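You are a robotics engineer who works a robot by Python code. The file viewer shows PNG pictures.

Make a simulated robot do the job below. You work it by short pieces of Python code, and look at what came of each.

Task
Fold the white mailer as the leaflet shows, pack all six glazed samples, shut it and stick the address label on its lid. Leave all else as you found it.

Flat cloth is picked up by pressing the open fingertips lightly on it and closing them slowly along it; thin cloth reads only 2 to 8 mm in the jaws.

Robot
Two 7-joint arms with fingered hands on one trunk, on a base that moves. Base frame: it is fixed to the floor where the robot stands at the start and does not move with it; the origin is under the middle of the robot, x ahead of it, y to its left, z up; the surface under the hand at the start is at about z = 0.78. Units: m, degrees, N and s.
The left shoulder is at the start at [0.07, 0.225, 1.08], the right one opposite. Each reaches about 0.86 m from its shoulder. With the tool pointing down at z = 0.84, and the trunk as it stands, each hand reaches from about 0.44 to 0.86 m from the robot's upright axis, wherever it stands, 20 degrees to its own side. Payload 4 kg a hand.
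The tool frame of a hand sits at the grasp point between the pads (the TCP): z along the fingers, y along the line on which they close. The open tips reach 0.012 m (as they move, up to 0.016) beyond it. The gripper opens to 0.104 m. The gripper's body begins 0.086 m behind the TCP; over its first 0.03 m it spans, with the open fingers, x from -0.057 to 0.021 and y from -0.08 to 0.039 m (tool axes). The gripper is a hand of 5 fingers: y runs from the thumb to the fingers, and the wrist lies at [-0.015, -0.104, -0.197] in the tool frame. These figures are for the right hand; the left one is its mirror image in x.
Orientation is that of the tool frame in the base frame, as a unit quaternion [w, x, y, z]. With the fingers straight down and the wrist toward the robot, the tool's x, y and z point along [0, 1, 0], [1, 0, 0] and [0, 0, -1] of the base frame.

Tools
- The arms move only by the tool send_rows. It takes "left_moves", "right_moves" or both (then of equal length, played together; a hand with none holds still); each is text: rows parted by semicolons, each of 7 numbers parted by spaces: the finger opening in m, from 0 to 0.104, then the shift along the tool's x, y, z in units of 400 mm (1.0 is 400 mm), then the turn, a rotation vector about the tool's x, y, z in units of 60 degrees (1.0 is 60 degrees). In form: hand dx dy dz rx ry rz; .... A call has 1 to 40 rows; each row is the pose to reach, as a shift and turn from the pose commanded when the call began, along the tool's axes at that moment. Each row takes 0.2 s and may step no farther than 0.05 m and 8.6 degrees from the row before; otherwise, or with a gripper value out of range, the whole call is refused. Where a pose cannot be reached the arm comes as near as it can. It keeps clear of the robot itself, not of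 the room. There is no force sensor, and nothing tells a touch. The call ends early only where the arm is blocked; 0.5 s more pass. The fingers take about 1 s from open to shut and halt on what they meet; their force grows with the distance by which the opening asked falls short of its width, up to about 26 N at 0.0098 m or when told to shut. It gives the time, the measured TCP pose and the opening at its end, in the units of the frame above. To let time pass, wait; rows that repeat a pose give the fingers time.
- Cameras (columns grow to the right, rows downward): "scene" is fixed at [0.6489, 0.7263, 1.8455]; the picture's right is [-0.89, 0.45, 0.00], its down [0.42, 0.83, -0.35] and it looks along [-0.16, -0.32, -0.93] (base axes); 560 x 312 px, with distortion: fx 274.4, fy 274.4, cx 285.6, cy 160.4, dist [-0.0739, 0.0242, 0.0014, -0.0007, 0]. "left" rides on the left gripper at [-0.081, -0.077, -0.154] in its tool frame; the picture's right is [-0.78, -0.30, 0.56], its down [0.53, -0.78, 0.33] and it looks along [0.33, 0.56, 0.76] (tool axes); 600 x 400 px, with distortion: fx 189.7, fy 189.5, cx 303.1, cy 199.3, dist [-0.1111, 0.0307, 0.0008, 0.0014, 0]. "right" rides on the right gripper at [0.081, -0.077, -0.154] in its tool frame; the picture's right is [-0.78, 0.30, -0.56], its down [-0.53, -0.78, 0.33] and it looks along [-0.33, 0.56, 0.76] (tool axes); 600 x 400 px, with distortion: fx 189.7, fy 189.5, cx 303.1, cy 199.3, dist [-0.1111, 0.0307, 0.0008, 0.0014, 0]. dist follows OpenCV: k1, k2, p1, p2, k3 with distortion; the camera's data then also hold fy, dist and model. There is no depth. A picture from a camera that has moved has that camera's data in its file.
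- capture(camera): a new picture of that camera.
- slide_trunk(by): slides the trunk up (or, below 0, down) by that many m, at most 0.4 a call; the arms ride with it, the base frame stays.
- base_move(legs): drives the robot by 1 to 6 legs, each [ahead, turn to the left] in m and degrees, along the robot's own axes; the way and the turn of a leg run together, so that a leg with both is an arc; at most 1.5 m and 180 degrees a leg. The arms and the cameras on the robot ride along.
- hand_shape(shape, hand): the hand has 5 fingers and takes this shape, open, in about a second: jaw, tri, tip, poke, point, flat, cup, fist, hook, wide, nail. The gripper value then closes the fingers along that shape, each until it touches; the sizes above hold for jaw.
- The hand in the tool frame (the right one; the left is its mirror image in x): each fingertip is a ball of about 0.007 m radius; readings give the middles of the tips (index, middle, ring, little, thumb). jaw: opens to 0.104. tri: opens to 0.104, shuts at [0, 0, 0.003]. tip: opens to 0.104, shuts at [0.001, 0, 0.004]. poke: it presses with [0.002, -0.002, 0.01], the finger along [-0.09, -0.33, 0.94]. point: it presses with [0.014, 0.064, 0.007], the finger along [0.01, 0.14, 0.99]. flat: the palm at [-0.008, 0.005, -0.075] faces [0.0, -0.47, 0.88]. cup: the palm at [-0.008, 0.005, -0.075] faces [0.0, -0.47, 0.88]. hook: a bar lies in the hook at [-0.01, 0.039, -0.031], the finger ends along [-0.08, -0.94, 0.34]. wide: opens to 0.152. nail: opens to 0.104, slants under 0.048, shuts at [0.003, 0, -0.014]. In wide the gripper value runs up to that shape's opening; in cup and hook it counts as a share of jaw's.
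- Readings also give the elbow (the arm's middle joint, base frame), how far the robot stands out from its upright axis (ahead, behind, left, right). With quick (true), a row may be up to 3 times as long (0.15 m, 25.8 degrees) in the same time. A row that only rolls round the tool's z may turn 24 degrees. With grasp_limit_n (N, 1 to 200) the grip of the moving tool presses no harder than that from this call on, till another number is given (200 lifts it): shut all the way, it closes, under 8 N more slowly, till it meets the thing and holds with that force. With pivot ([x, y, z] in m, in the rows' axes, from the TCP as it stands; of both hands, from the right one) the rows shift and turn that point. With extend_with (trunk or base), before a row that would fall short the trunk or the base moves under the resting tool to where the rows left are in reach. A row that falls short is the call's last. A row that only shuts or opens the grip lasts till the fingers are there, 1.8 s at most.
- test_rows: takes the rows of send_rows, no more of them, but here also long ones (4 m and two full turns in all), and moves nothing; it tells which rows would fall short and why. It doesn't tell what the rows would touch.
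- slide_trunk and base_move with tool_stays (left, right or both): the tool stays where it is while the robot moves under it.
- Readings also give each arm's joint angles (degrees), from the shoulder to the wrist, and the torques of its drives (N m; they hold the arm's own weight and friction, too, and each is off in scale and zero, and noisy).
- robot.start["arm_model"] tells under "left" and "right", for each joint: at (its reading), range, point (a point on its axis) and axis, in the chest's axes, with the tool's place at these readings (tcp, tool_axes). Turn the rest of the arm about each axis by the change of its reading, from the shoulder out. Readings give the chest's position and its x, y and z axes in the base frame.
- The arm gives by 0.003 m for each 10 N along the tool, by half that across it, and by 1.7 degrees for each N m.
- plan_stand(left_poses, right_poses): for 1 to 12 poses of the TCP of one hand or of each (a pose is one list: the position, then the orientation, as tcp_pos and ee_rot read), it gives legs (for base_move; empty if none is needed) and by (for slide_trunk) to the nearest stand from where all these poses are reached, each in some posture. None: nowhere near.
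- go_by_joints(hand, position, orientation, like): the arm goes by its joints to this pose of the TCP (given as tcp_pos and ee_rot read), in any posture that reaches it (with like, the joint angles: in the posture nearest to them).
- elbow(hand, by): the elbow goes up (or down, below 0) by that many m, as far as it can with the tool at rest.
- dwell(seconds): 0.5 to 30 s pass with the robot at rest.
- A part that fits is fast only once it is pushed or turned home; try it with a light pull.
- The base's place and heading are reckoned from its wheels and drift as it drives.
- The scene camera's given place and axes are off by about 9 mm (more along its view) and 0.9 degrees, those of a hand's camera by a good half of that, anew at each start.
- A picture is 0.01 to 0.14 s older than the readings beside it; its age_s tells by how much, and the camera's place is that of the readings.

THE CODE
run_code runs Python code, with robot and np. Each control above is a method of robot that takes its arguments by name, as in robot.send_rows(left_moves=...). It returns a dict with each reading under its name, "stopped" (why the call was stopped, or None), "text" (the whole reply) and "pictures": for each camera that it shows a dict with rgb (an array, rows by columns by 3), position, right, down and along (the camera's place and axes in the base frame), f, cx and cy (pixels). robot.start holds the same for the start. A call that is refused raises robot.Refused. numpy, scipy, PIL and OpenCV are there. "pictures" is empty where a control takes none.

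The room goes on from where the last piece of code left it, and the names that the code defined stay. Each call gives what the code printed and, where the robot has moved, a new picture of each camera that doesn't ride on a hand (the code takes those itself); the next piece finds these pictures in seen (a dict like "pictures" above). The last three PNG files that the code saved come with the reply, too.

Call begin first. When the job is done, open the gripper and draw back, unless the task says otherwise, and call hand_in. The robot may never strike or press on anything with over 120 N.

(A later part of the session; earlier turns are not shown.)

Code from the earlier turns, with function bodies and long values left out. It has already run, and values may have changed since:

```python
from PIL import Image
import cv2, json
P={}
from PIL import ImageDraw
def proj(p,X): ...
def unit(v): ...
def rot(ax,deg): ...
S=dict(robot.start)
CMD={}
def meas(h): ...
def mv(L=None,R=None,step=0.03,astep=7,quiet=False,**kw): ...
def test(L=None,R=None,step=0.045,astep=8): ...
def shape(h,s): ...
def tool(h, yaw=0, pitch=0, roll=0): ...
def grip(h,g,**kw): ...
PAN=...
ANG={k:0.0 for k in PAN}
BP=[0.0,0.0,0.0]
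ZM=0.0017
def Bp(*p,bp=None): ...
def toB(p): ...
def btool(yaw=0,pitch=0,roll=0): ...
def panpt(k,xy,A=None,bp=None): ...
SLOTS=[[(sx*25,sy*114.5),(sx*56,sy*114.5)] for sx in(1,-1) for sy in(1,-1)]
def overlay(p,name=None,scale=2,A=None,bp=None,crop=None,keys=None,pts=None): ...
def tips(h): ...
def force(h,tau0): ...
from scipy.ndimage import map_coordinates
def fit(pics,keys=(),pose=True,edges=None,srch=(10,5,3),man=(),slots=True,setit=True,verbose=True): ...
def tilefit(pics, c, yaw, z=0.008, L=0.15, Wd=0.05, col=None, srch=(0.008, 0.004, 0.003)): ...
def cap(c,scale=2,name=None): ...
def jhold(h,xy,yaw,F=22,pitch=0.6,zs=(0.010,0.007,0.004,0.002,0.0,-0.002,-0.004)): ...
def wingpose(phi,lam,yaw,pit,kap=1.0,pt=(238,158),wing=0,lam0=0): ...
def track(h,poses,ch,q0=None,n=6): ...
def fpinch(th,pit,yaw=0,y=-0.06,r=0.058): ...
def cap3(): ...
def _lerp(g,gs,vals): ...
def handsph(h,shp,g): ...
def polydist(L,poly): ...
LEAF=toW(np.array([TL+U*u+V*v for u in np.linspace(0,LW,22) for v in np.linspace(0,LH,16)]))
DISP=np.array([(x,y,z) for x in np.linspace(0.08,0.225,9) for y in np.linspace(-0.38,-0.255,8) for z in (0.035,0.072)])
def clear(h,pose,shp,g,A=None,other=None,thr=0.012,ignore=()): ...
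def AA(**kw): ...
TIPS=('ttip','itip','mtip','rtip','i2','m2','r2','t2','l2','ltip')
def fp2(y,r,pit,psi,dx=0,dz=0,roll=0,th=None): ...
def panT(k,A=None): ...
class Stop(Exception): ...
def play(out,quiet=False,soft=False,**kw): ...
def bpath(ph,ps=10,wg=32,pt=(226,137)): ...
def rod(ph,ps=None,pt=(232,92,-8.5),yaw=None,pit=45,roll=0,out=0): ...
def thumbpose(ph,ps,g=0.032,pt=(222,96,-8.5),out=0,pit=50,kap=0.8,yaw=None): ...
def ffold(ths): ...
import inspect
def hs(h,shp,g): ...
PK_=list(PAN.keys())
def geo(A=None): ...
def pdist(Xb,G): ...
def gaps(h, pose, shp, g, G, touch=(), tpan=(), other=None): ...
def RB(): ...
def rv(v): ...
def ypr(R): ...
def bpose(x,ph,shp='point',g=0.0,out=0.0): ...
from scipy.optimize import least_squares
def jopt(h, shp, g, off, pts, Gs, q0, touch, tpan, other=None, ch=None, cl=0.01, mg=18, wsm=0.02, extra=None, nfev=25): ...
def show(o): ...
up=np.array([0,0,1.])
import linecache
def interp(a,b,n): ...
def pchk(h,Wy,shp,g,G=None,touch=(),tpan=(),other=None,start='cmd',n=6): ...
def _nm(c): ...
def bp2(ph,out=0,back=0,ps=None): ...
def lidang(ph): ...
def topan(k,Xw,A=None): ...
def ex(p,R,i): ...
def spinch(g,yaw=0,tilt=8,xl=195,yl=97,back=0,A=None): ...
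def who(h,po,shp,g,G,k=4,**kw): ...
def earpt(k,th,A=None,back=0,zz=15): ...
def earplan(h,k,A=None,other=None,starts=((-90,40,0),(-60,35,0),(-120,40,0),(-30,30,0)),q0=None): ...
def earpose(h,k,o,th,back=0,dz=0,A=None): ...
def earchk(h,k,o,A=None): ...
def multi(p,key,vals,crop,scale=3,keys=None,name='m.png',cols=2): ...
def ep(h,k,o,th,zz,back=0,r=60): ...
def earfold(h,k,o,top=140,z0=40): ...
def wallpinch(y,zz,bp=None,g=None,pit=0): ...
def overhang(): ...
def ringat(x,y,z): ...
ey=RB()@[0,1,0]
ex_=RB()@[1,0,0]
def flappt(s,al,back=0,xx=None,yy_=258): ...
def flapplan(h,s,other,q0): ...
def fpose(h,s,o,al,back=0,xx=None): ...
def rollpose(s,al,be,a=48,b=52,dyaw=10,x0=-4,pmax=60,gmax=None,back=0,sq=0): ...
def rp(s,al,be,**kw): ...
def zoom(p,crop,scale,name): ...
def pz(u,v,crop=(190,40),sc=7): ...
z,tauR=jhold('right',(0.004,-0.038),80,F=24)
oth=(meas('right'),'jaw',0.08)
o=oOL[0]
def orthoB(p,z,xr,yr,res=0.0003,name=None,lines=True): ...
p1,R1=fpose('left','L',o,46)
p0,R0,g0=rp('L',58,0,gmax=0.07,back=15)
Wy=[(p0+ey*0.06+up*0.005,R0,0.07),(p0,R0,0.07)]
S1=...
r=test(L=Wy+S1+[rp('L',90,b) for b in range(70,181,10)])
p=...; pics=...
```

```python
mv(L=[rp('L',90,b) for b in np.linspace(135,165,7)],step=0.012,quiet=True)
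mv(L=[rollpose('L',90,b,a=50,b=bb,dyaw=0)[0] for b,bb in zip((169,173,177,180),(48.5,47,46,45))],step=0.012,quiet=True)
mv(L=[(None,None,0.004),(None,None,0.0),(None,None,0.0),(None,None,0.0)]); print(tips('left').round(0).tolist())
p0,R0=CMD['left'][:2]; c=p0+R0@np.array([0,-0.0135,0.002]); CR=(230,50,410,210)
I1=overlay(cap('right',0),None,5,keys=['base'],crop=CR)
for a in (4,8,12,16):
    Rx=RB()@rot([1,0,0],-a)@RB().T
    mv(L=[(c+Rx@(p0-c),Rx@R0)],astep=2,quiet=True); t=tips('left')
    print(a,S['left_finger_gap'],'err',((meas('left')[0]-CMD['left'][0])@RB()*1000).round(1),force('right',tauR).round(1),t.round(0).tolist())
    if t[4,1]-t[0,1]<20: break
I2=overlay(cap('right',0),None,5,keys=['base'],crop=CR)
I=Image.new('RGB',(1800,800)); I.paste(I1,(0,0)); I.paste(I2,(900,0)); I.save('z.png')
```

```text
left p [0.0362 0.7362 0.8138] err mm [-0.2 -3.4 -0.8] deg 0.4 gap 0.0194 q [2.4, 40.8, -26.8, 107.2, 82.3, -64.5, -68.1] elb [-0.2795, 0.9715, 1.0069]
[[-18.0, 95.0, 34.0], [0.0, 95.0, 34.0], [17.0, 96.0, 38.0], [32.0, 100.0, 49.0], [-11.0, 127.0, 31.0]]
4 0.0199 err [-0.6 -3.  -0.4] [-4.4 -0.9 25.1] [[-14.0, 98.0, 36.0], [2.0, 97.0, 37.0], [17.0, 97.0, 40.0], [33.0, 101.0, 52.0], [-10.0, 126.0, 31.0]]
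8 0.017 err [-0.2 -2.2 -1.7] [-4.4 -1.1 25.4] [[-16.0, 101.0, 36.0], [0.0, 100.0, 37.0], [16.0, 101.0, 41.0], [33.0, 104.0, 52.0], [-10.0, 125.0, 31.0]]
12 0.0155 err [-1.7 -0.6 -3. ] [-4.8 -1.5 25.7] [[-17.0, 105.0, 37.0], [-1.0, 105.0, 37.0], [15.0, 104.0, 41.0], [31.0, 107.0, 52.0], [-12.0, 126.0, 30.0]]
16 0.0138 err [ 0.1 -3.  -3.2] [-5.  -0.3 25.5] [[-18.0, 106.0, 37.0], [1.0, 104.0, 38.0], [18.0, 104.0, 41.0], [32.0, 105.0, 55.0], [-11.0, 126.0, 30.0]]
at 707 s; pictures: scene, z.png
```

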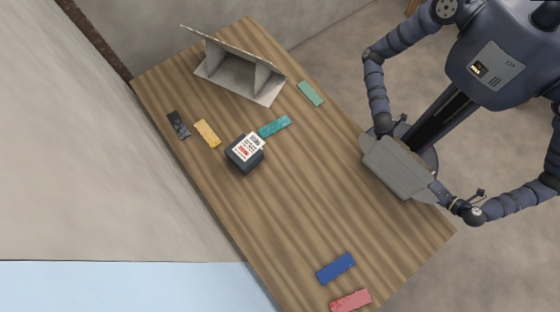

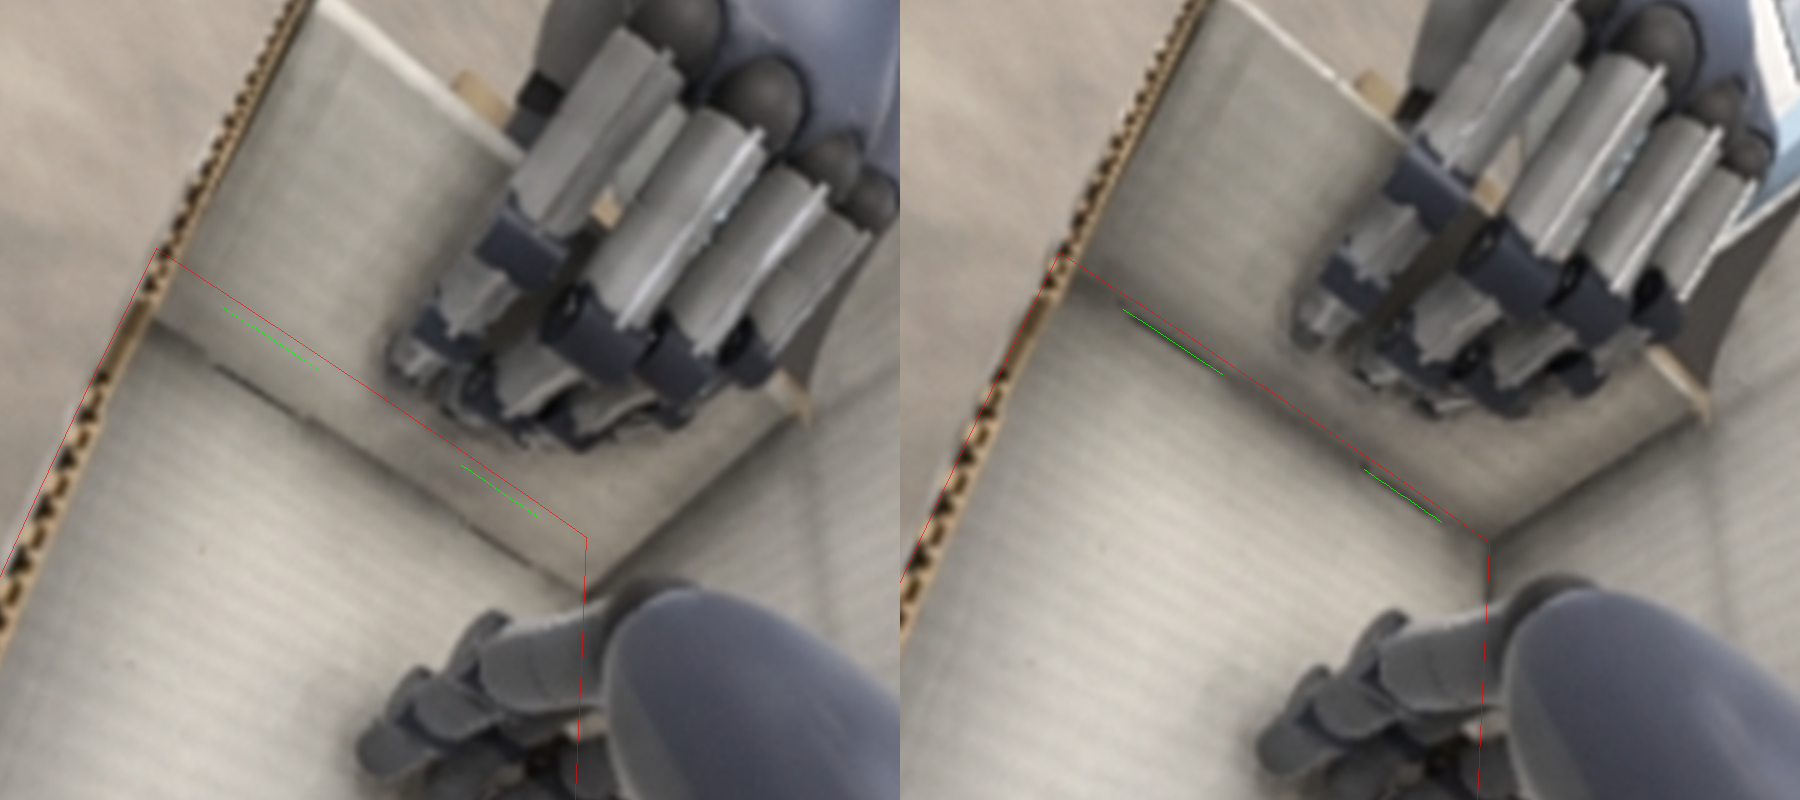

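```python
for a in (10,4,-2,-8):
    Rx=RB()@rot([1,0,0],-a)@RB().T
    mv(L=[(c+Rx@(p0-c)-up*0.001,Rx@R0)],astep=2,quiet=True)
    print(a,S['left_finger_gap'],'err',((meas('left')[0]-CMD['left'][0])@RB()*1000).round(1),tips('left').round(0).tolist())
I1=overlay(cap('right',0),None,5,keys=['base'],crop=CR)
mv(L=[(None,None,g) for g in (0.012,0.016,0.02,0.03,0.04,0.04)],quiet=True)
pL,RL=CMD['left'][:2]; mv(L=[(pL+up*0.10,btool(-88,3))],step=0.02,quiet=True)
ANG.update(OL=88.5,SL=90,IL=90.5,FL=90.5,BL=90.5)
pics=cap3(); I2=zoom(P['right'],CR,5,None)
I=Image.new('RGB',(1800,800)); I.paste(I1,(0,0)); I.paste(I2,(900,0)); I.save('z.png')
orthoB(P['right'],0.0023,(-0.09,0.09),(-0.14,0.14),0.0002,'m.png'); overlay(P['left'],'o_left.png',2)
```

```text
10 0.0129 err [-0.7  0.3 -0.7] [[-15.0, 108.0, 36.0], [1.0, 108.0, 37.0], [15.0, 106.0, 41.0], [33.0, 108.0, 53.0], [-11.0, 128.0, 31.0]]
4 0.0105 err [ 1.6 -0.4  0.2] [[-16.0, 108.0, 34.0], [2.0, 106.0, 35.0], [20.0, 107.0, 39.0], [35.0, 109.0, 51.0], [-10.0, 125.0, 31.0]]
-2 0.0101 err [-1.1  0.6  1.1] [[-14.0, 108.0, 33.0], [-1.0, 107.0, 34.0], [17.0, 107.0, 37.0], [32.0, 108.0, 48.0], [-11.0, 127.0, 32.0]]
-8 0.0099 err [-0.2 -1.4  2.3] [[-14.0, 107.0, 32.0], [0.0, 106.0, 32.0], [18.0, 105.0, 36.0], [33.0, 105.0, 48.0], [-10.0, 125.0, 33.0]]
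at 714 s; pictures: scene, z.png, m.png, o_left.png
```

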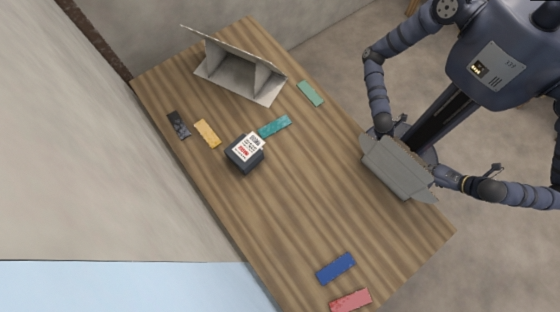

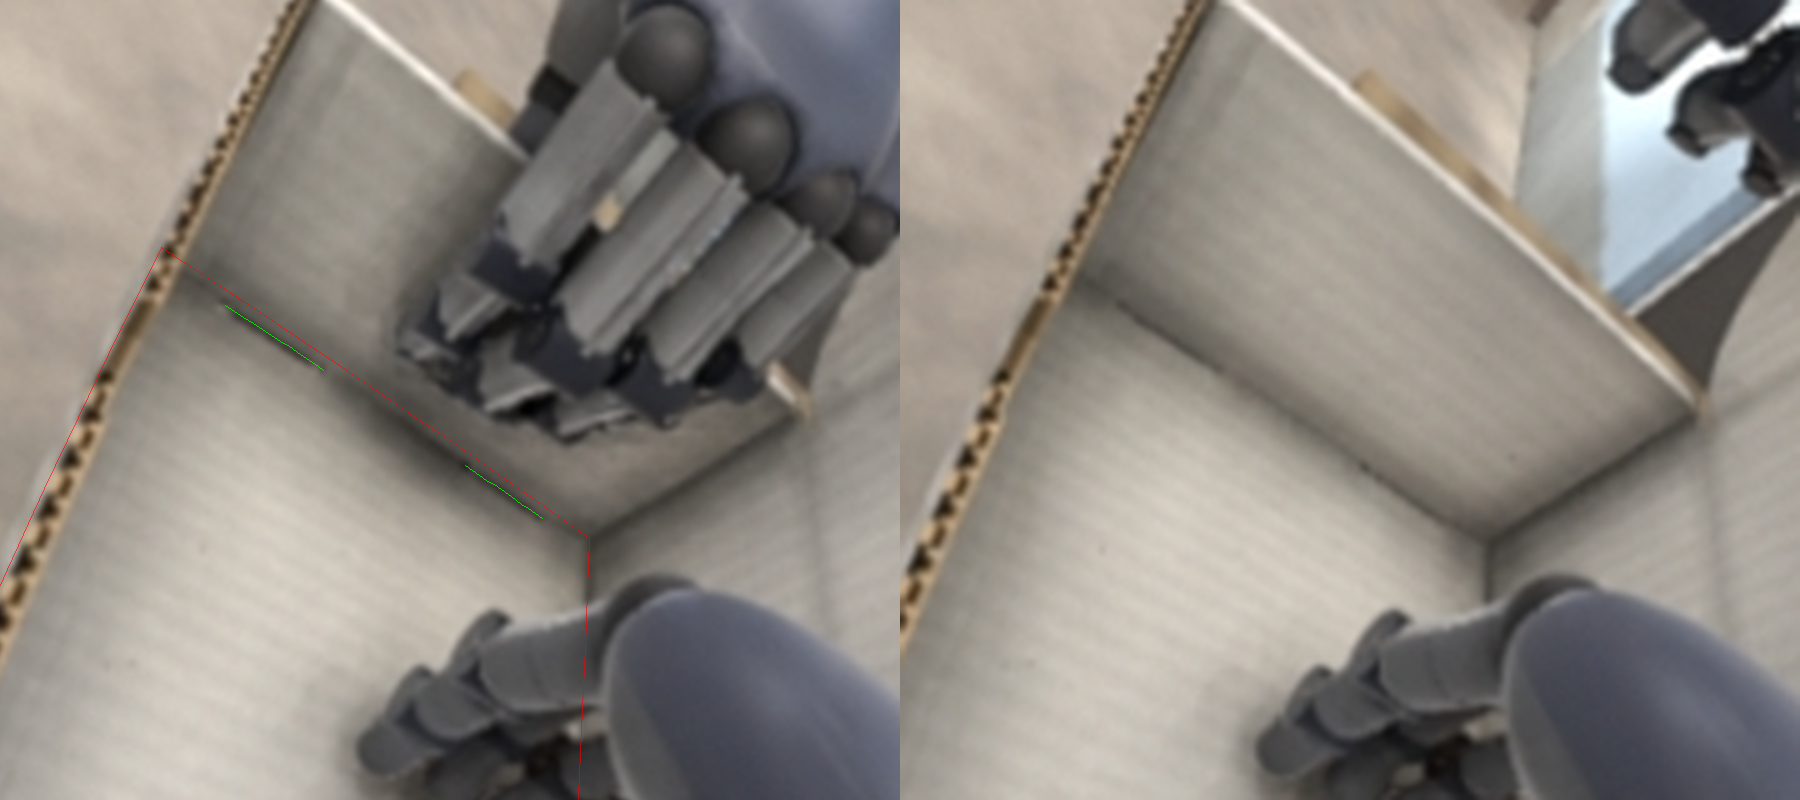

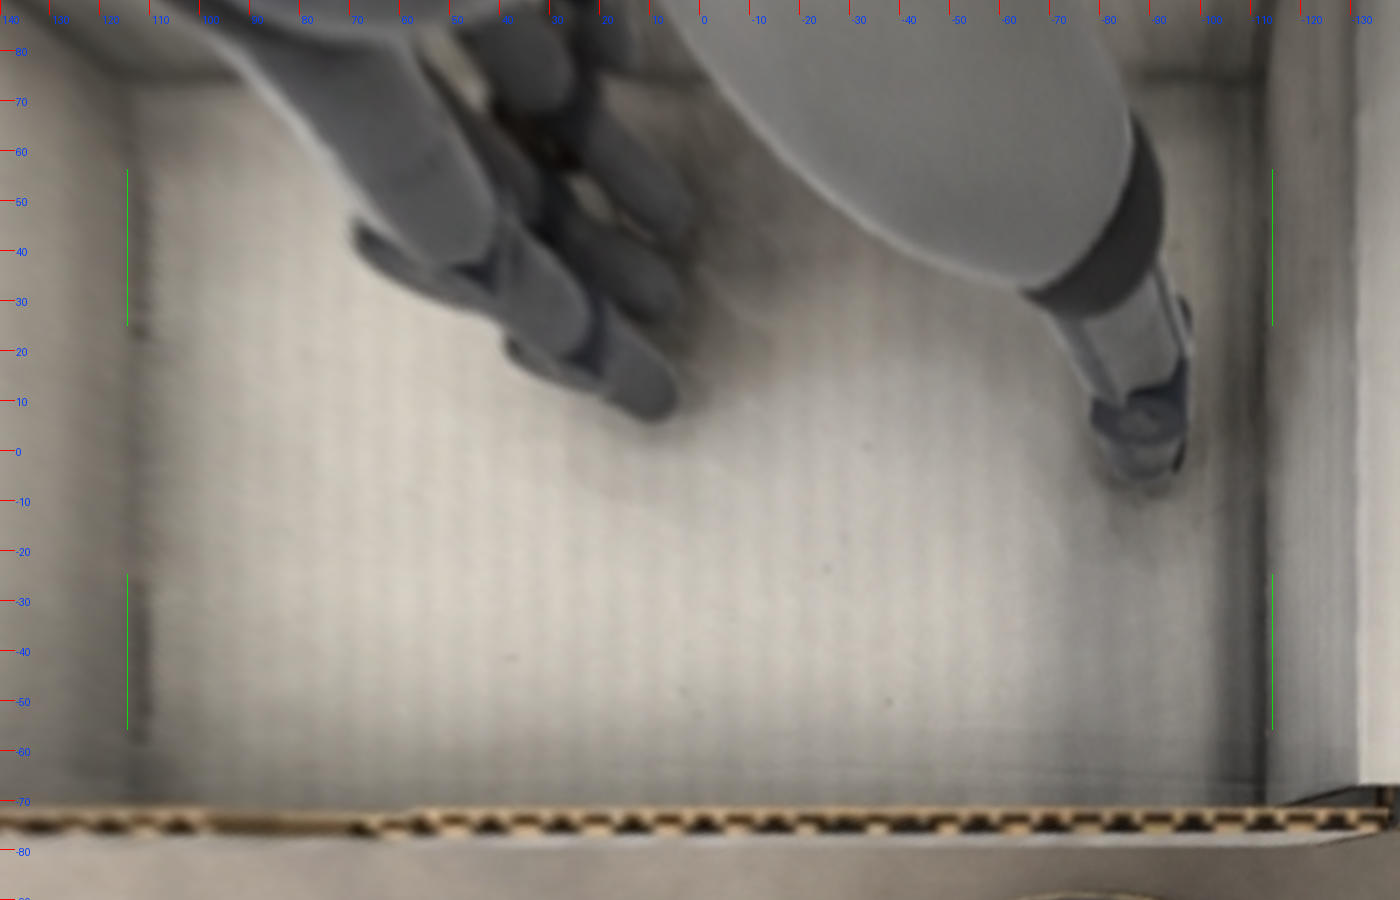

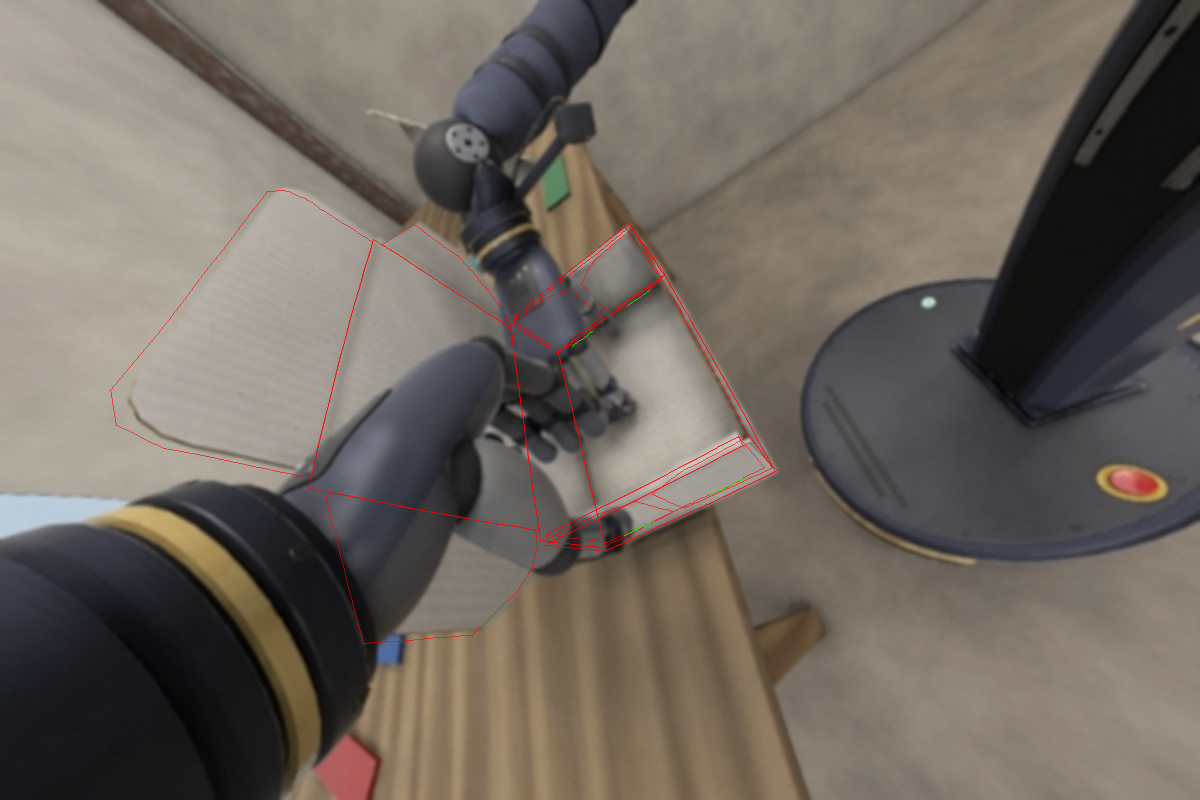

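```python
ANG.update(lid=0)
def sidep(s,z,bp=None,g=None,x=-0.008):
    b=BP if bp is None else bp; sy=1 if s=='L' else -1
    return (Bp(x,sy*0.118,z,bp=b),tool(None,b[2]-sy*90,2),g)
pR,RR=CMD['right'][:2]
mv(R=[(pR+up*0.02,RR),(Bp(0.0,-0.038,0.115),RR)],step=0.015,quiet=True)
bpT=[-0.165,0.045,-1.0]
WL_=[sidep('L',0.12,g=0.035),sidep('L',0.04)]; WR_=[sidep('R',0.12,g=0.035),sidep('R',0.04)]
pchk('left',WL_,'jaw',0.035); pchk('right',WR_,'jaw',0.035)
r=test(L=WL_+[sidep('L',0.04,bpT),sidep('L',0.13,bpT)],R=WR_+[sidep('R',0.04,bpT),sidep('R',0.13,bpT)])
if 'every row' in r['text']:
    mv(L=WL_,R=WR_,step=0.02)
    mv(L=[(None,None,0.0)],R=[(None,None,0.0)],grasp_limit_n=9); print(tips('left').round(0).tolist(),tips('right').round(0).tolist())
    mv(L=[sidep('L',0.0405,bpT)],R=[sidep('R',0.0405,bpT)],step=0.01)
    mv(L=[(None,None,0.035)]*2,R=[(None,None,0.035)]*2,quiet=True,grasp_limit_n=200)
    BP[:]=bpT
    mv(L=[sidep('L',0.125)],R=[sidep('R',0.125)],step=0.02,quiet=True)
    pics=cap3(); overlay(P['right'],'o_right.png',2); overlay(P['left'],'o_left.png',2)
```

```text
gaps ['ttip 36', 'ltip 10']
gaps ['ttip 29', 'ltip 10']
10 rows: every row is in reach
left fingertips at the last pose, as now bent (base frame): [[0.165, 0.653, 0.906], [0.182, 0.657, 0.906], [0.198, 0.659, 0.91], [0.212, 0.661, 0.922], [0.159, 0.708, 0.905]]
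right fingertips at the last pose, as now bent (base frame): [[0.202, 0.496, 0.906], [0.218, 0.499, 0.906], [0.234, 0.503, 0.91], [0.249, 0.506, 0.925], [0.227, 0.405, 0.903]]
left p [0.0405 0.7387 0.8184] err mm [ 2.2 -1.5 -1.6] deg 0.6 gap 0.0362 q [8.2, 41.6, -33.0, 111.7, 70.1, -68.3, -54.1] elb [-0.2567, 0.9774, 1.0088]
right p [0.0987 0.512  0.8193] err mm [ 1.1  0.2 -0.7] deg 0.4 gap 0.0336 q [17.0, 38.0, -43.2, 108.7, 68.9, -67.8, -51.9] elb [-0.0352, 0.1515, 1.005]
left p [0.041  0.7386 0.8184] err mm [ 2.7 -1.6 -1.6] deg 0.4 gap 0.0081 q [8.3, 41.5, -33.1, 111.5, 70.2, -68.4, -54.2] elb [-0.2538, 0.9789, 1.0118]
right p [0.0987 0.5125 0.8194] err mm [ 1.1  0.7 -0.6] deg 0.3 gap 0.0037 q [17.2, 37.9, -43.3, 108.6, 69.0, -68.0, -52.1] elb [-0.0344, 0.154, 1.0065]
[[-13.0, 105.0, 35.0], [5.0, 104.0, 35.0], [22.0, 104.0, 39.0], [38.0, 104.0, 51.0], [-6.0, 124.0, 37.0]] [[-13.0, -111.0, 35.0], [4.0, -111.0, 35.0], [20.0, -111.0, 39.0], [35.0, -111.0, 52.0], [-7.0, -131.0, 36.0]]
left p [0.1651 0.6785 0.8191] err mm [ 0.5 -3.1 -1.4] deg 0.5 gap 0.0074 q [28.5, 22.6, -40.9, 87.8, 67.0, -73.7, -56.5] elb [-0.1285, 0.9055, 0.9978]
right p [0.2182 0.4497 0.8193] err mm [ 3.5 -1.3 -1.2] deg 0.4 gap 0.004 q [27.2, 38.2, -38.0, 87.2, 81.9, -73.1, -69.1] elb [0.0075, 0.1609, 1.0287]
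at 728 s; pictures: scene, o_right.png, o_left.png
```

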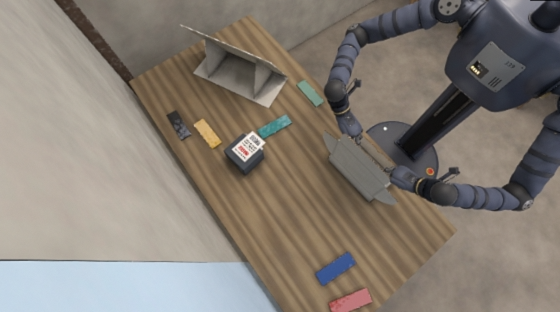

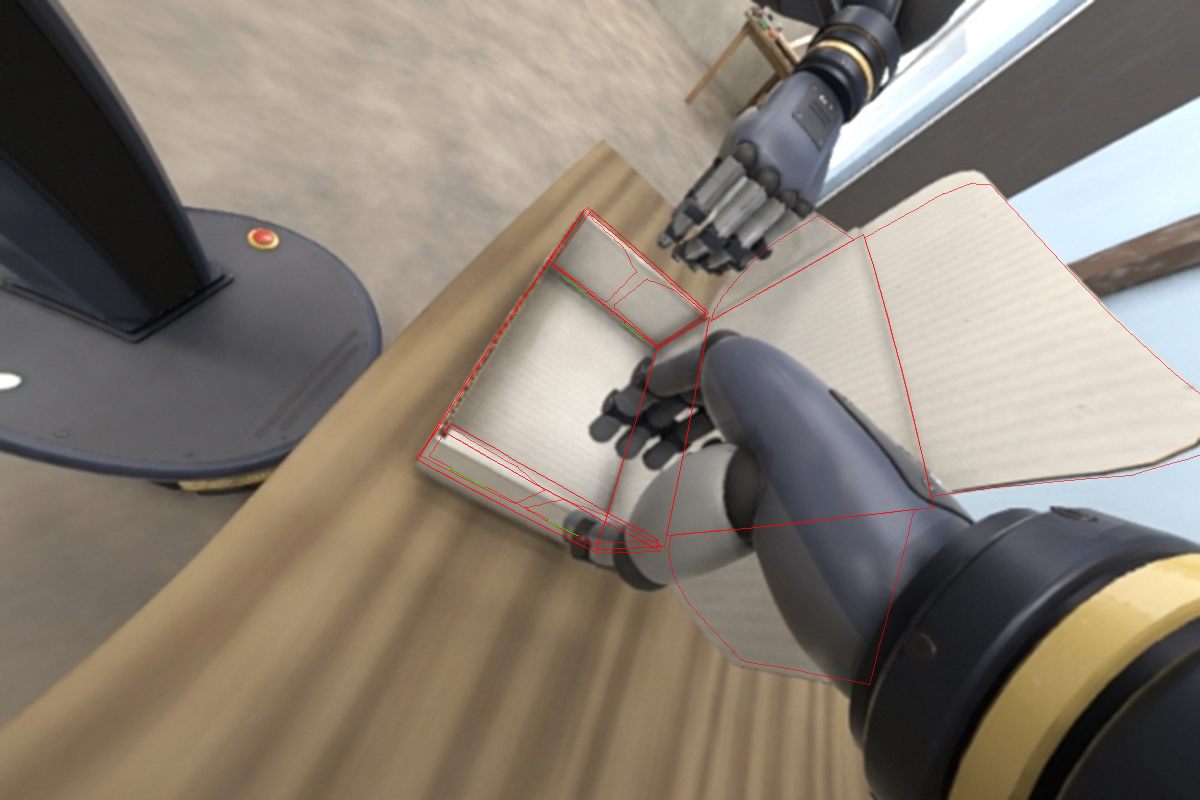

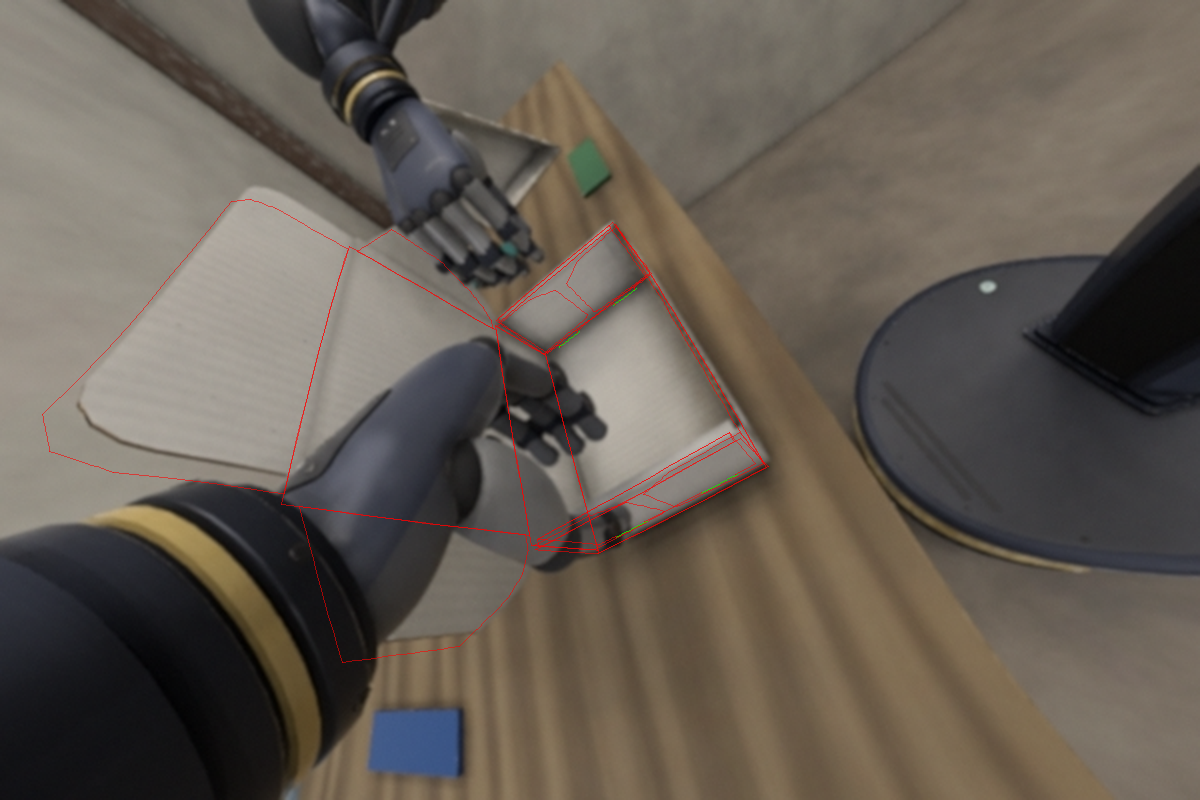

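```python
SHP={'left':'jaw','right':'jaw'}
_shape0=shape
def shape(h,s):
    SHP[h]=s; return _shape0(h,s)
def handballs():
    X=[];Rr=[]
    for h in ('left','right'):
        p,R=meas(h); N_,C_,r=hs(h,SHP[h],min(0.104,max(0,CMD[h][2]))); X+=list(p+C_@R.T); Rr+=list(r+0.004)
        w=p+R@C_[N_.index('wrist')]; e=np.array(S[h+'_elbow'])
        for t in np.linspace(0,1,8): X.append(w+(e-w)*t); Rr.append(0.045)
    return np.array(X),np.array(Rr)
_cap0=cap
def cap(c,scale=2,name=None):
    p=_cap0(c,scale,name); p['balls']=handballs(); return p
ED2=[]  # (panel, point, outward normal, tangent)
def _edges(k,pairs):
    po=np.array(PAN[k][3],float); cen=po.mean(0)
    for a,b in pairs:
        a=np.array(a,float); b=np.array(b,float); L=np.linalg.norm(b-a); t=(b-a)/L; n=np.array([t[1],-t[0]]); n*=np.sign(n@((a+b)/2-cen))
        m=max(1,int(L/9))
        for s in (np.arange(m)+0.5)/m: ED2.append((k,a+(b-a)*s,n,t))
for sy,s in ((1,'L'),(-1,'R')):
    _edges('F',[((-152,sy*14),(-152,sy*112))]); _edges('W'+s,[((166,sy*138),(182,sy*153)),((182,sy*153),(218,sy*175.5)),((218,sy*175.5),(272,sy*175.5)),((272,sy*175.5),(293,sy*116))])
    _edges('T',[((306,sy*105),(352,sy*105))]); _edges('O'+s,[((-78,sy*124),(-78,sy*193)),((78,sy*124),(78,sy*193)),((-74,sy*119),(74,sy*119)),((-74,sy*197.6),(74,sy*197.6))])
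_edges('T',[((371,-86),(371,86))]); _edges('F',[((-75.5,-115),(-75.5,115))]); _edges('B',[((75.5,-115),(75.5,115))])
def visible(cam,Xw,G,skip):
    o=toB(cam)-[0,0,ZM]; X=toB(Xw)-[0,0,ZM]; vis=np.ones(len(X),bool)
    for i,k in enumerate(PK_):
        if k==skip: continue
        a=(o-G[1][i])@G[0][i]; b=(X-G[1][i])@G[0][i]; t=a[2]/np.where(np.abs(a[2]-b[:,2])<1e-9,1e-9,a[2]-b[:,2])
        q=a+t[:,None]*(b-a); dist=(1-t)*np.linalg.norm(b-a,axis=1); q[:,2]=0
        vis&=~((t>0)&(dist>0.006)&(polydist(q,PAN[k][3])<0.002))
    return vis
def fit2(pics,keys=(),pose=True,srch=(8,5,3),man=(),use=None,setit=True,tie=None):
    A=dict(ANG); x=np.r_[BP[0]*1000,BP[1]*1000,BP[2],[A[k] for k in keys]]; x0=x.copy()
    def st(x):
        B=dict(A); B.update(zip(keys,x[3:])); return B,([x[0]/1000,x[1]/1000,x[2]] if pose else list(BP))
    ims=[cv2.GaussianBlur(p['rgb'].astype(np.float32),(0,0),0.7) for p in pics]; bp0=list(BP)
    for sr in srch:
        B,bp=st(x); BP[:]=bp; G=geo(B); grp=[]
        for p,im in zip(pics,ims):
            cam=np.array(p['position'])
            for k in set(e[0] for e in ED2):
                if use and k not in use: continue
                es=[e for e in ED2 if e[0]==k]; pts=np.array([e[1] for e in es]); Q=panpt(k,pts,B,bp); ok=visible(cam,Q,G,k)
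                if 'balls' in p:
                    d=Q-cam; L=np.linalg.norm(d,axis=1); d/=L[:,None]; c=p['balls'][0]-cam; t=np.clip(d@c.T,0,L[:,None]); far=np.linalg.norm(c,axis=1)>p['balls'][1]+0.01
                    ok&=(np.linalg.norm(c[None]-t[...,None]*d[:,None],axis=2)-p['balls'][1])[:,far].min(1)>0
                u0=proj(p,Q); ut=proj(p,panpt(k,pts+np.array([e[3] for e in es]),B,bp))-u0; o=[]
                for pt,q,u,b in zip(pts[ok],Q[ok],u0[ok],ut[ok]):
                    if not(6<u[0]<im.shape[1]-6 and 6<u[1]<im.shape[0]-6) or np.linalg.norm(b)<1e-2: continue
                    n=unit([b[1],-b[0]]); rr=max(2.5,sr*0.001*p['f']/np.linalg.norm(q-cam)); t=np.arange(-rr-1,rr+1,0.25); uv=u+t[:,None]*n
                    v=np.stack([map_coordinates(im[:,:,j],[uv[:,1],uv[:,0]],order=1) for j in range(3)],1); gr=np.linalg.norm(v[4:]-v[:-4],axis=1)
                    # centre of the strong-gradient band
                    if gr.max()<11: continue
                    i=np.argmax(gr)
                    if i==0 or i==len(gr)-1: continue
                    w=np.maximum(gr-0.5*gr.max(),0); o.append((pt,(uv[2:-2]*w[:,None]).sum(0)/w.sum(),n))
                if o: grp.append((p,k,np.array([a[0] for a in o]),np.array([a[1] for a in o]),np.array([a[2] for a in o])))
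        def res(x):
            B,bp=st(x); r=[(x-x0)*0.02]
            for p,k,pt,uv,n in grp: r.append(((proj(p,panpt(k,pt,B,bp))-uv)*n).sum(1))
            for p,k,pt,uv in man: r.append(3*(proj(p,panpt(k,[pt],B,bp))[0]-np.array(uv)))
            return np.concatenate(r)
        s=least_squares(res,x,loss='soft_l1',f_scale=0.8); x=s.x
    B,bp=st(x); print('fit2',np.round([bp[0]*1000,bp[1]*1000,bp[2]],1),{k:round(float(B[k]),1) for k in keys},'n',len(s.fun)-len(x),'med px %.2f'%np.median(np.abs(s.fun[len(x):])))
    BP[:]=bp if setit else bp0
    if setit: ANG.update(B)
    return B,bp
OV=['base','F','B','lid','T','WL','WR','OL','OR','SL','SR']
pics=cap3(); fit2(pics,('lid','WL','WR','F','OL','OR'),srch=(10,6,4,3))
overlay(P['right'],'o_right.png',2,keys=OV); overlay(P['left'],'o_left.png',2,keys=OV)
```

```text
fit2 [-167.    41.1   -0.1] {'lid': 2.2, 'WL': 6.4, 'WR': -1.7, 'F': 88.5, 'OL': 88.8, 'OR': 88.3} n 350 med px 0.64
at 728 s; pictures: o_right.png, o_left.png
```

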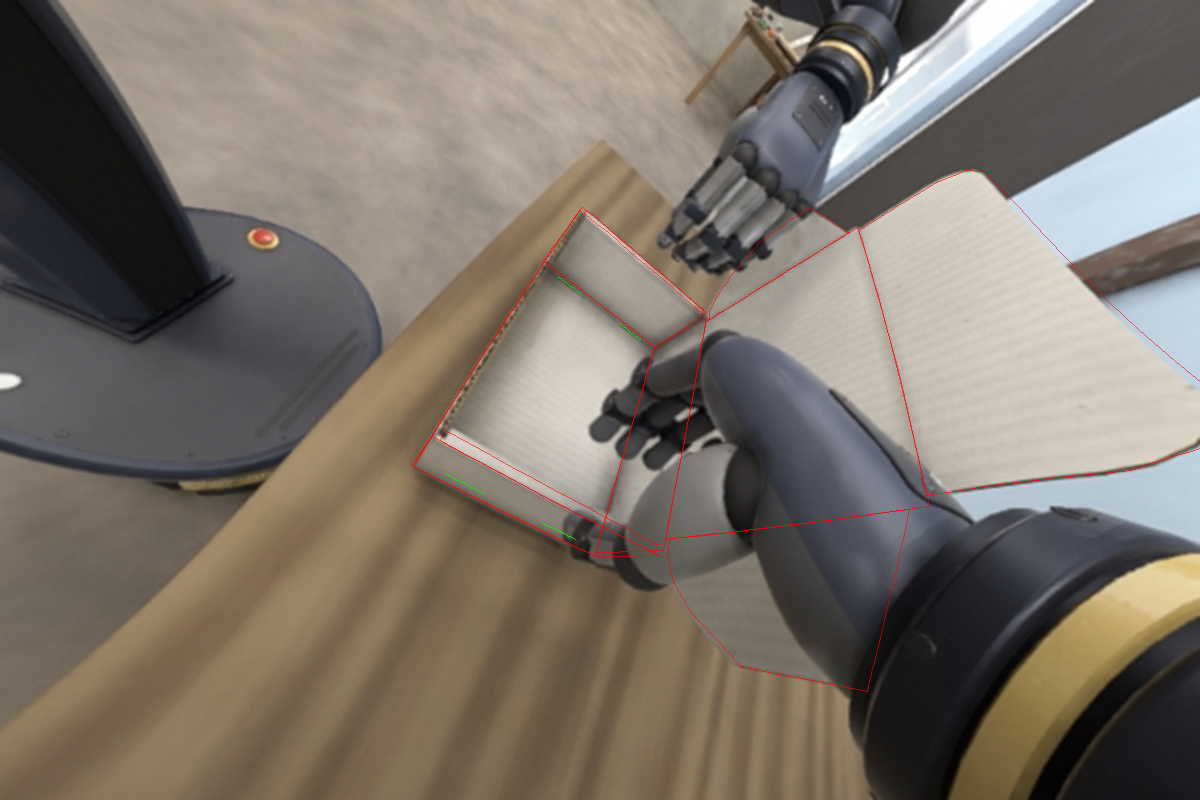

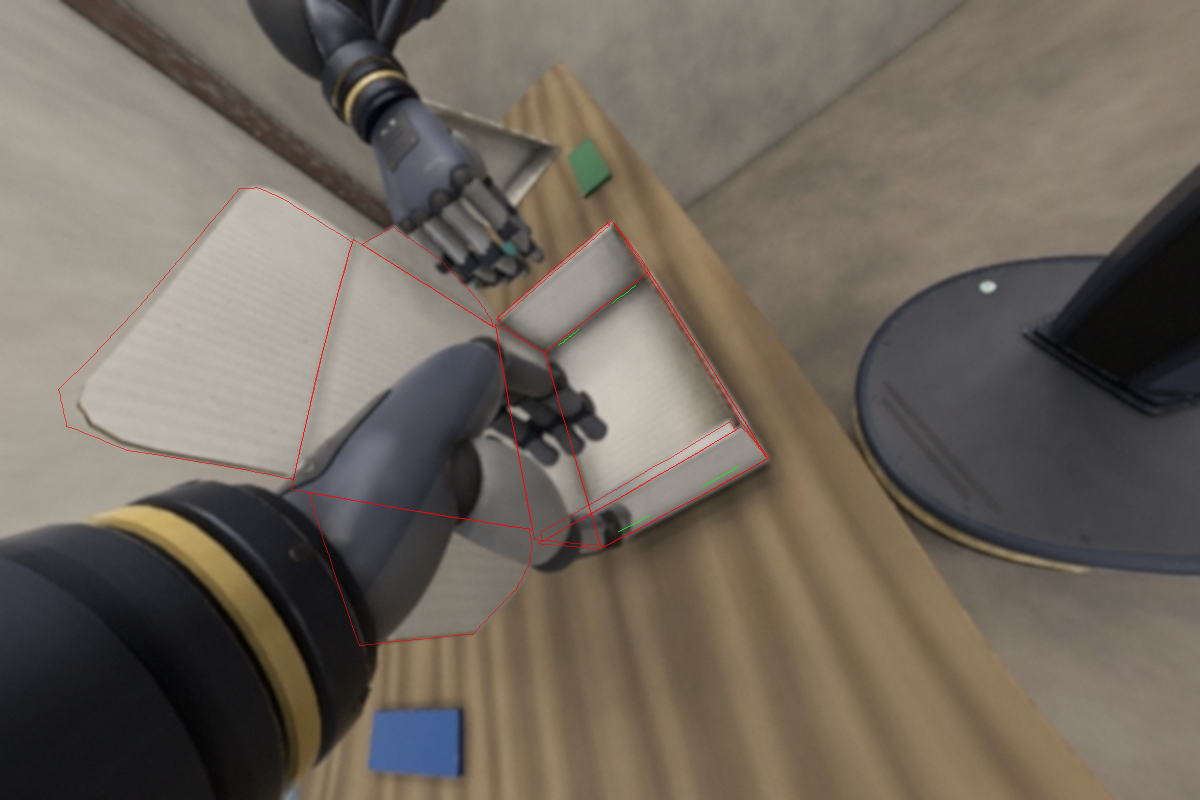

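```python
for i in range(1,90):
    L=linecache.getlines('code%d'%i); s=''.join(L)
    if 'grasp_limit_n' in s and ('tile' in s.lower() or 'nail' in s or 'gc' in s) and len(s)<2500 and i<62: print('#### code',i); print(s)
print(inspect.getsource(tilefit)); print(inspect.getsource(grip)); print(LEAF.min(0),LEAF.max(0),LEAF.shape,DISP.min(0),DISP.max(0))
```

```text
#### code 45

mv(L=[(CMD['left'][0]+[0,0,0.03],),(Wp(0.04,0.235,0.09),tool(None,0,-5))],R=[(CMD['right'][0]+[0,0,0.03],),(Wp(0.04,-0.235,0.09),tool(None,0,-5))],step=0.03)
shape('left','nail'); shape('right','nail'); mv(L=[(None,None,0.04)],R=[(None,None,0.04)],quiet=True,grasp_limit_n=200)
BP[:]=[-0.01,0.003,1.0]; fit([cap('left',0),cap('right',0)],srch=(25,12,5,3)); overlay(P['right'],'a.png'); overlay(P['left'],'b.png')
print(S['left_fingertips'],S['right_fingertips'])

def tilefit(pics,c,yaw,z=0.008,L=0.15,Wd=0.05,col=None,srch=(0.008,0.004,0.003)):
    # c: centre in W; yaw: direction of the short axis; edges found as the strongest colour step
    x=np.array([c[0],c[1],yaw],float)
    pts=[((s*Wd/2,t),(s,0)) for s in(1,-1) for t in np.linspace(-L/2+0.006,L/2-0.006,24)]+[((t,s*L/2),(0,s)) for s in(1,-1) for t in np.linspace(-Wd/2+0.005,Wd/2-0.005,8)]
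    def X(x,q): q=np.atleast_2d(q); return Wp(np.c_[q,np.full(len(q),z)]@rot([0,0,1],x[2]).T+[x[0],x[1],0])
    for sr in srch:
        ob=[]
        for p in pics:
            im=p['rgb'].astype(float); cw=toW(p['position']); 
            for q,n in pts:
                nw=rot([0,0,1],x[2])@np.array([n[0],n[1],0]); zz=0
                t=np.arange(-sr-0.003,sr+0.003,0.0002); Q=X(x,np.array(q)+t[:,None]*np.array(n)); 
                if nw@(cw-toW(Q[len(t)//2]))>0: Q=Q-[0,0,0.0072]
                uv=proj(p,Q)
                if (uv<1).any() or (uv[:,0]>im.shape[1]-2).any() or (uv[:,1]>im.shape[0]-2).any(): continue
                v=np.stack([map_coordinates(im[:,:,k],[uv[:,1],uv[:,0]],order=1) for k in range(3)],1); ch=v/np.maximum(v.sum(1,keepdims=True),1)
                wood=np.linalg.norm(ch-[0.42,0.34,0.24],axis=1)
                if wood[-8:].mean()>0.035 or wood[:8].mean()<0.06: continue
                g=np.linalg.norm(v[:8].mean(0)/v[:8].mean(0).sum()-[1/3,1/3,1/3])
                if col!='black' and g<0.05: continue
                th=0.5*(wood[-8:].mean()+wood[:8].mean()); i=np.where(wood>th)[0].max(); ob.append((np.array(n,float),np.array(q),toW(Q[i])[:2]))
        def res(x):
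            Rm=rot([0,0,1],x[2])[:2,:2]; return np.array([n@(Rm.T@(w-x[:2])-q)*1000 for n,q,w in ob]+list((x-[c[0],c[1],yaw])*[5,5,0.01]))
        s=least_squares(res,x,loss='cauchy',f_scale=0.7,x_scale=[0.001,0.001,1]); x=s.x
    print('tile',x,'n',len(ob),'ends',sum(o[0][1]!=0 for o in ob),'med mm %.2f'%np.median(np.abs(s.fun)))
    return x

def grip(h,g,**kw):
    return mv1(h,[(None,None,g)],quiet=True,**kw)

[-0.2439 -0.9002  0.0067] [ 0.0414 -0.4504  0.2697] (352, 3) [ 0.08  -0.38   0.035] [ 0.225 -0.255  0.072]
at 728 s; pictures: none, as the robot has not moved
```

```python
tot=0
for i in range(20,66):
    s=''.join(linecache.getlines('code%d'%i))
    if ('tilefit(' in s or 'tc[' in s or 'gp' in s[:400]) and 'def tilefit' not in s and tot<9000: print('#### code',i); print(s[:1500]); tot+=min(1500,len(s))
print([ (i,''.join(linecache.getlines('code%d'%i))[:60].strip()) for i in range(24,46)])
```

```text
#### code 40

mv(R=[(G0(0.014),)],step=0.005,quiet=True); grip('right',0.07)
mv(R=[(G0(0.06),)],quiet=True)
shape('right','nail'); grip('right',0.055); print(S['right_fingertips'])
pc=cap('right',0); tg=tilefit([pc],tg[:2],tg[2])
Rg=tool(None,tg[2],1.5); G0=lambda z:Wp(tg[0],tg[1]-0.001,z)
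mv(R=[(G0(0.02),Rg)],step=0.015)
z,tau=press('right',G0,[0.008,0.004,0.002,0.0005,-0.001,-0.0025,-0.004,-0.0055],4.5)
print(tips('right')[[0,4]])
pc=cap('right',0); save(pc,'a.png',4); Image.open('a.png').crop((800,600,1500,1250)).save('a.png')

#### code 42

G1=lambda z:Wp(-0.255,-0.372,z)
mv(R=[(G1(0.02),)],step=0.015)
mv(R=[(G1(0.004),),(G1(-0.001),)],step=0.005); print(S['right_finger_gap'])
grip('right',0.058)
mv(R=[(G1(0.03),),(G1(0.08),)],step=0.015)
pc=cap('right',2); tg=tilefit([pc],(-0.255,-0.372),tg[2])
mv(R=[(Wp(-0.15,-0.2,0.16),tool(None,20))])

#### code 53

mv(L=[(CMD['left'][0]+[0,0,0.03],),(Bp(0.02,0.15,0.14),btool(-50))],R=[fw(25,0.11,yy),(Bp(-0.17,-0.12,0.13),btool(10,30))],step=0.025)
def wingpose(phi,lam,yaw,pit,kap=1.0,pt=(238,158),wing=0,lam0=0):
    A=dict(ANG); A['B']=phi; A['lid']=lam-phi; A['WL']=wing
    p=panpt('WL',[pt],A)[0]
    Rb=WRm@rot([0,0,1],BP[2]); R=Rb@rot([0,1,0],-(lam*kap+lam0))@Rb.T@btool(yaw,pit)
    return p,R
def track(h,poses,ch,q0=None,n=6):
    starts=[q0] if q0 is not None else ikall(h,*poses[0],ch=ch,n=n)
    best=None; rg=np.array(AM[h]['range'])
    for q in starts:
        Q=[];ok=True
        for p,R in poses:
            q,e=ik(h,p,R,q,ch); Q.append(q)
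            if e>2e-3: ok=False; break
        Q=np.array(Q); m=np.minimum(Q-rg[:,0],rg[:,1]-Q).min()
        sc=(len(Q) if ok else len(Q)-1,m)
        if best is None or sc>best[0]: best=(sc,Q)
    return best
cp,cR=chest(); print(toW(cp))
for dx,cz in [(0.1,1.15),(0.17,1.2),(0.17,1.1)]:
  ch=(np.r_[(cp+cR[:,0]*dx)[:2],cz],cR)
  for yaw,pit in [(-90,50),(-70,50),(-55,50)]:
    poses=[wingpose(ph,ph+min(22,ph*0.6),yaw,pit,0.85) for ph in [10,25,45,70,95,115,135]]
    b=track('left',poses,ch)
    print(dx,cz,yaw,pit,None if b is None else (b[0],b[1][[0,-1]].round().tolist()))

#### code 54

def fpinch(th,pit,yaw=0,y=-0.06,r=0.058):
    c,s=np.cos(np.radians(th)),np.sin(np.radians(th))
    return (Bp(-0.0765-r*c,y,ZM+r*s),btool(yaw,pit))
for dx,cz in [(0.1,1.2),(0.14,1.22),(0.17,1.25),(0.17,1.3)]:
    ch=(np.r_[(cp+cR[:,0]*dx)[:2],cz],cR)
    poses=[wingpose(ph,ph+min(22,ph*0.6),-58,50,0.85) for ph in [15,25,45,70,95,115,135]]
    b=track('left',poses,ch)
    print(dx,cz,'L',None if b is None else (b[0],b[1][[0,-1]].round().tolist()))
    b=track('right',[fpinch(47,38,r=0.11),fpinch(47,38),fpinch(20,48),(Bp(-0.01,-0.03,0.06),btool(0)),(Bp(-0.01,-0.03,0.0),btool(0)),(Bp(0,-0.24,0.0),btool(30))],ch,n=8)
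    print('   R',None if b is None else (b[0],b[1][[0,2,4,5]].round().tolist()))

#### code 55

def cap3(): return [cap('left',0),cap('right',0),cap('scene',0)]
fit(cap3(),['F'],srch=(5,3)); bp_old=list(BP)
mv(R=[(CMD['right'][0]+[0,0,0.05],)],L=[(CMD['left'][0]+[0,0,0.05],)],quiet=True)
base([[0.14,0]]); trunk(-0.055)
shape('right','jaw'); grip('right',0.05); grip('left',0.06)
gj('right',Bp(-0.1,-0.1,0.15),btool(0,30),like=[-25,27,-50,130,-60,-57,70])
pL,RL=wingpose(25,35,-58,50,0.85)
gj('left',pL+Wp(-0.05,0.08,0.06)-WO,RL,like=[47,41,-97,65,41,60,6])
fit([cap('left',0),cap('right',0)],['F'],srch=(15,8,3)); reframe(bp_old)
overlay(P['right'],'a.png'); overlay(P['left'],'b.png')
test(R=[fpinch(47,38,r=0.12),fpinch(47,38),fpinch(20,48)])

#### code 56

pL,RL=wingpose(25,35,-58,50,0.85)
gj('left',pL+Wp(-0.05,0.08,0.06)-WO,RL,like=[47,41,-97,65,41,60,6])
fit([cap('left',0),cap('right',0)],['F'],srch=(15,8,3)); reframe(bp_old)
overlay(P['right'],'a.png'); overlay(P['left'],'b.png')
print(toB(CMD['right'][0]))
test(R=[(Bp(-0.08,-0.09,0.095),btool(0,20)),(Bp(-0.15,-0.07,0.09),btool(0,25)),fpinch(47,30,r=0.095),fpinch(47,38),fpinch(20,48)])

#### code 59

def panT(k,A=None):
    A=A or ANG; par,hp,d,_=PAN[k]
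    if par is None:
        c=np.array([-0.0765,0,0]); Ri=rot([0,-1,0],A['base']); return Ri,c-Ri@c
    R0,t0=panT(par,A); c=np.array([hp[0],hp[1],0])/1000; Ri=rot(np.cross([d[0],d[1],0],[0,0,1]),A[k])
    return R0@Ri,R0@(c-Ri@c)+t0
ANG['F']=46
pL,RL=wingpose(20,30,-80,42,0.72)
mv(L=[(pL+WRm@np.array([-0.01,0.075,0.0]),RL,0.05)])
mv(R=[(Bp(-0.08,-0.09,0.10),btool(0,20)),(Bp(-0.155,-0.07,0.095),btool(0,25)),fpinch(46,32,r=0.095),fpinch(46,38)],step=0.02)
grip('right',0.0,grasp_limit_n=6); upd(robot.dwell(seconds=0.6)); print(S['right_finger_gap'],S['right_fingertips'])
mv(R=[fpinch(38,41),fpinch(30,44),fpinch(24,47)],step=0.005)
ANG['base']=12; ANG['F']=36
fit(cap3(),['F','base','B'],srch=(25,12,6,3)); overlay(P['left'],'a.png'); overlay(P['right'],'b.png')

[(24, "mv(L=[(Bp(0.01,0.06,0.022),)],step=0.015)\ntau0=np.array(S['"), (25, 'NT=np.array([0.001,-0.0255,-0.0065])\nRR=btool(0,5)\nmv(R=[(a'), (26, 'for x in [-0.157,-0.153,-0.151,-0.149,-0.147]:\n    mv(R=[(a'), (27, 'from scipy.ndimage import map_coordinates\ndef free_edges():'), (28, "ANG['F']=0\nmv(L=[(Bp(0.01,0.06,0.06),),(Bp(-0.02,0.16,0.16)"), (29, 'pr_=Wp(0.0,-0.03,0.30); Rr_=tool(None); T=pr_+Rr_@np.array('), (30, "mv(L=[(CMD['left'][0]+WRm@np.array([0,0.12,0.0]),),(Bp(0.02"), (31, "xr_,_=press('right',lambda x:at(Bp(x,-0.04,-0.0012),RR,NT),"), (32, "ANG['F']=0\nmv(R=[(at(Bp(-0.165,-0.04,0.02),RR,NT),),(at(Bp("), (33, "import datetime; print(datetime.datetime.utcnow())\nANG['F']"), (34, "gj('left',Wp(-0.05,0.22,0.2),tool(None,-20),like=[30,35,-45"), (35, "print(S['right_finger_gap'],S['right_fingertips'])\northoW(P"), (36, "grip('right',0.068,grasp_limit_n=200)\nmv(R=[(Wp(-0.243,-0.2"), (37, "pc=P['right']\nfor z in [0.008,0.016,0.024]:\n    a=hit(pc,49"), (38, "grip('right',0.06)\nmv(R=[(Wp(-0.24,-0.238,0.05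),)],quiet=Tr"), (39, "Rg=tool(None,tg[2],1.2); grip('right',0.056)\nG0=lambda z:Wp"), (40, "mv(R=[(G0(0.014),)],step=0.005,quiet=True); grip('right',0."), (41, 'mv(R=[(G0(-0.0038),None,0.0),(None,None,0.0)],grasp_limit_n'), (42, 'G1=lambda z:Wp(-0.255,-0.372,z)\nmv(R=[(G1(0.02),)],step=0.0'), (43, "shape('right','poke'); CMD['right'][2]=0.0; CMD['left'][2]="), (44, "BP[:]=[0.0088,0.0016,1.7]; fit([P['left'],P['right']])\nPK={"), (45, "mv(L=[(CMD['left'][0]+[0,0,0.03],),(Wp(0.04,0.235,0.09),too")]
at 728 s; pictures: none, as the robot has not moved
```

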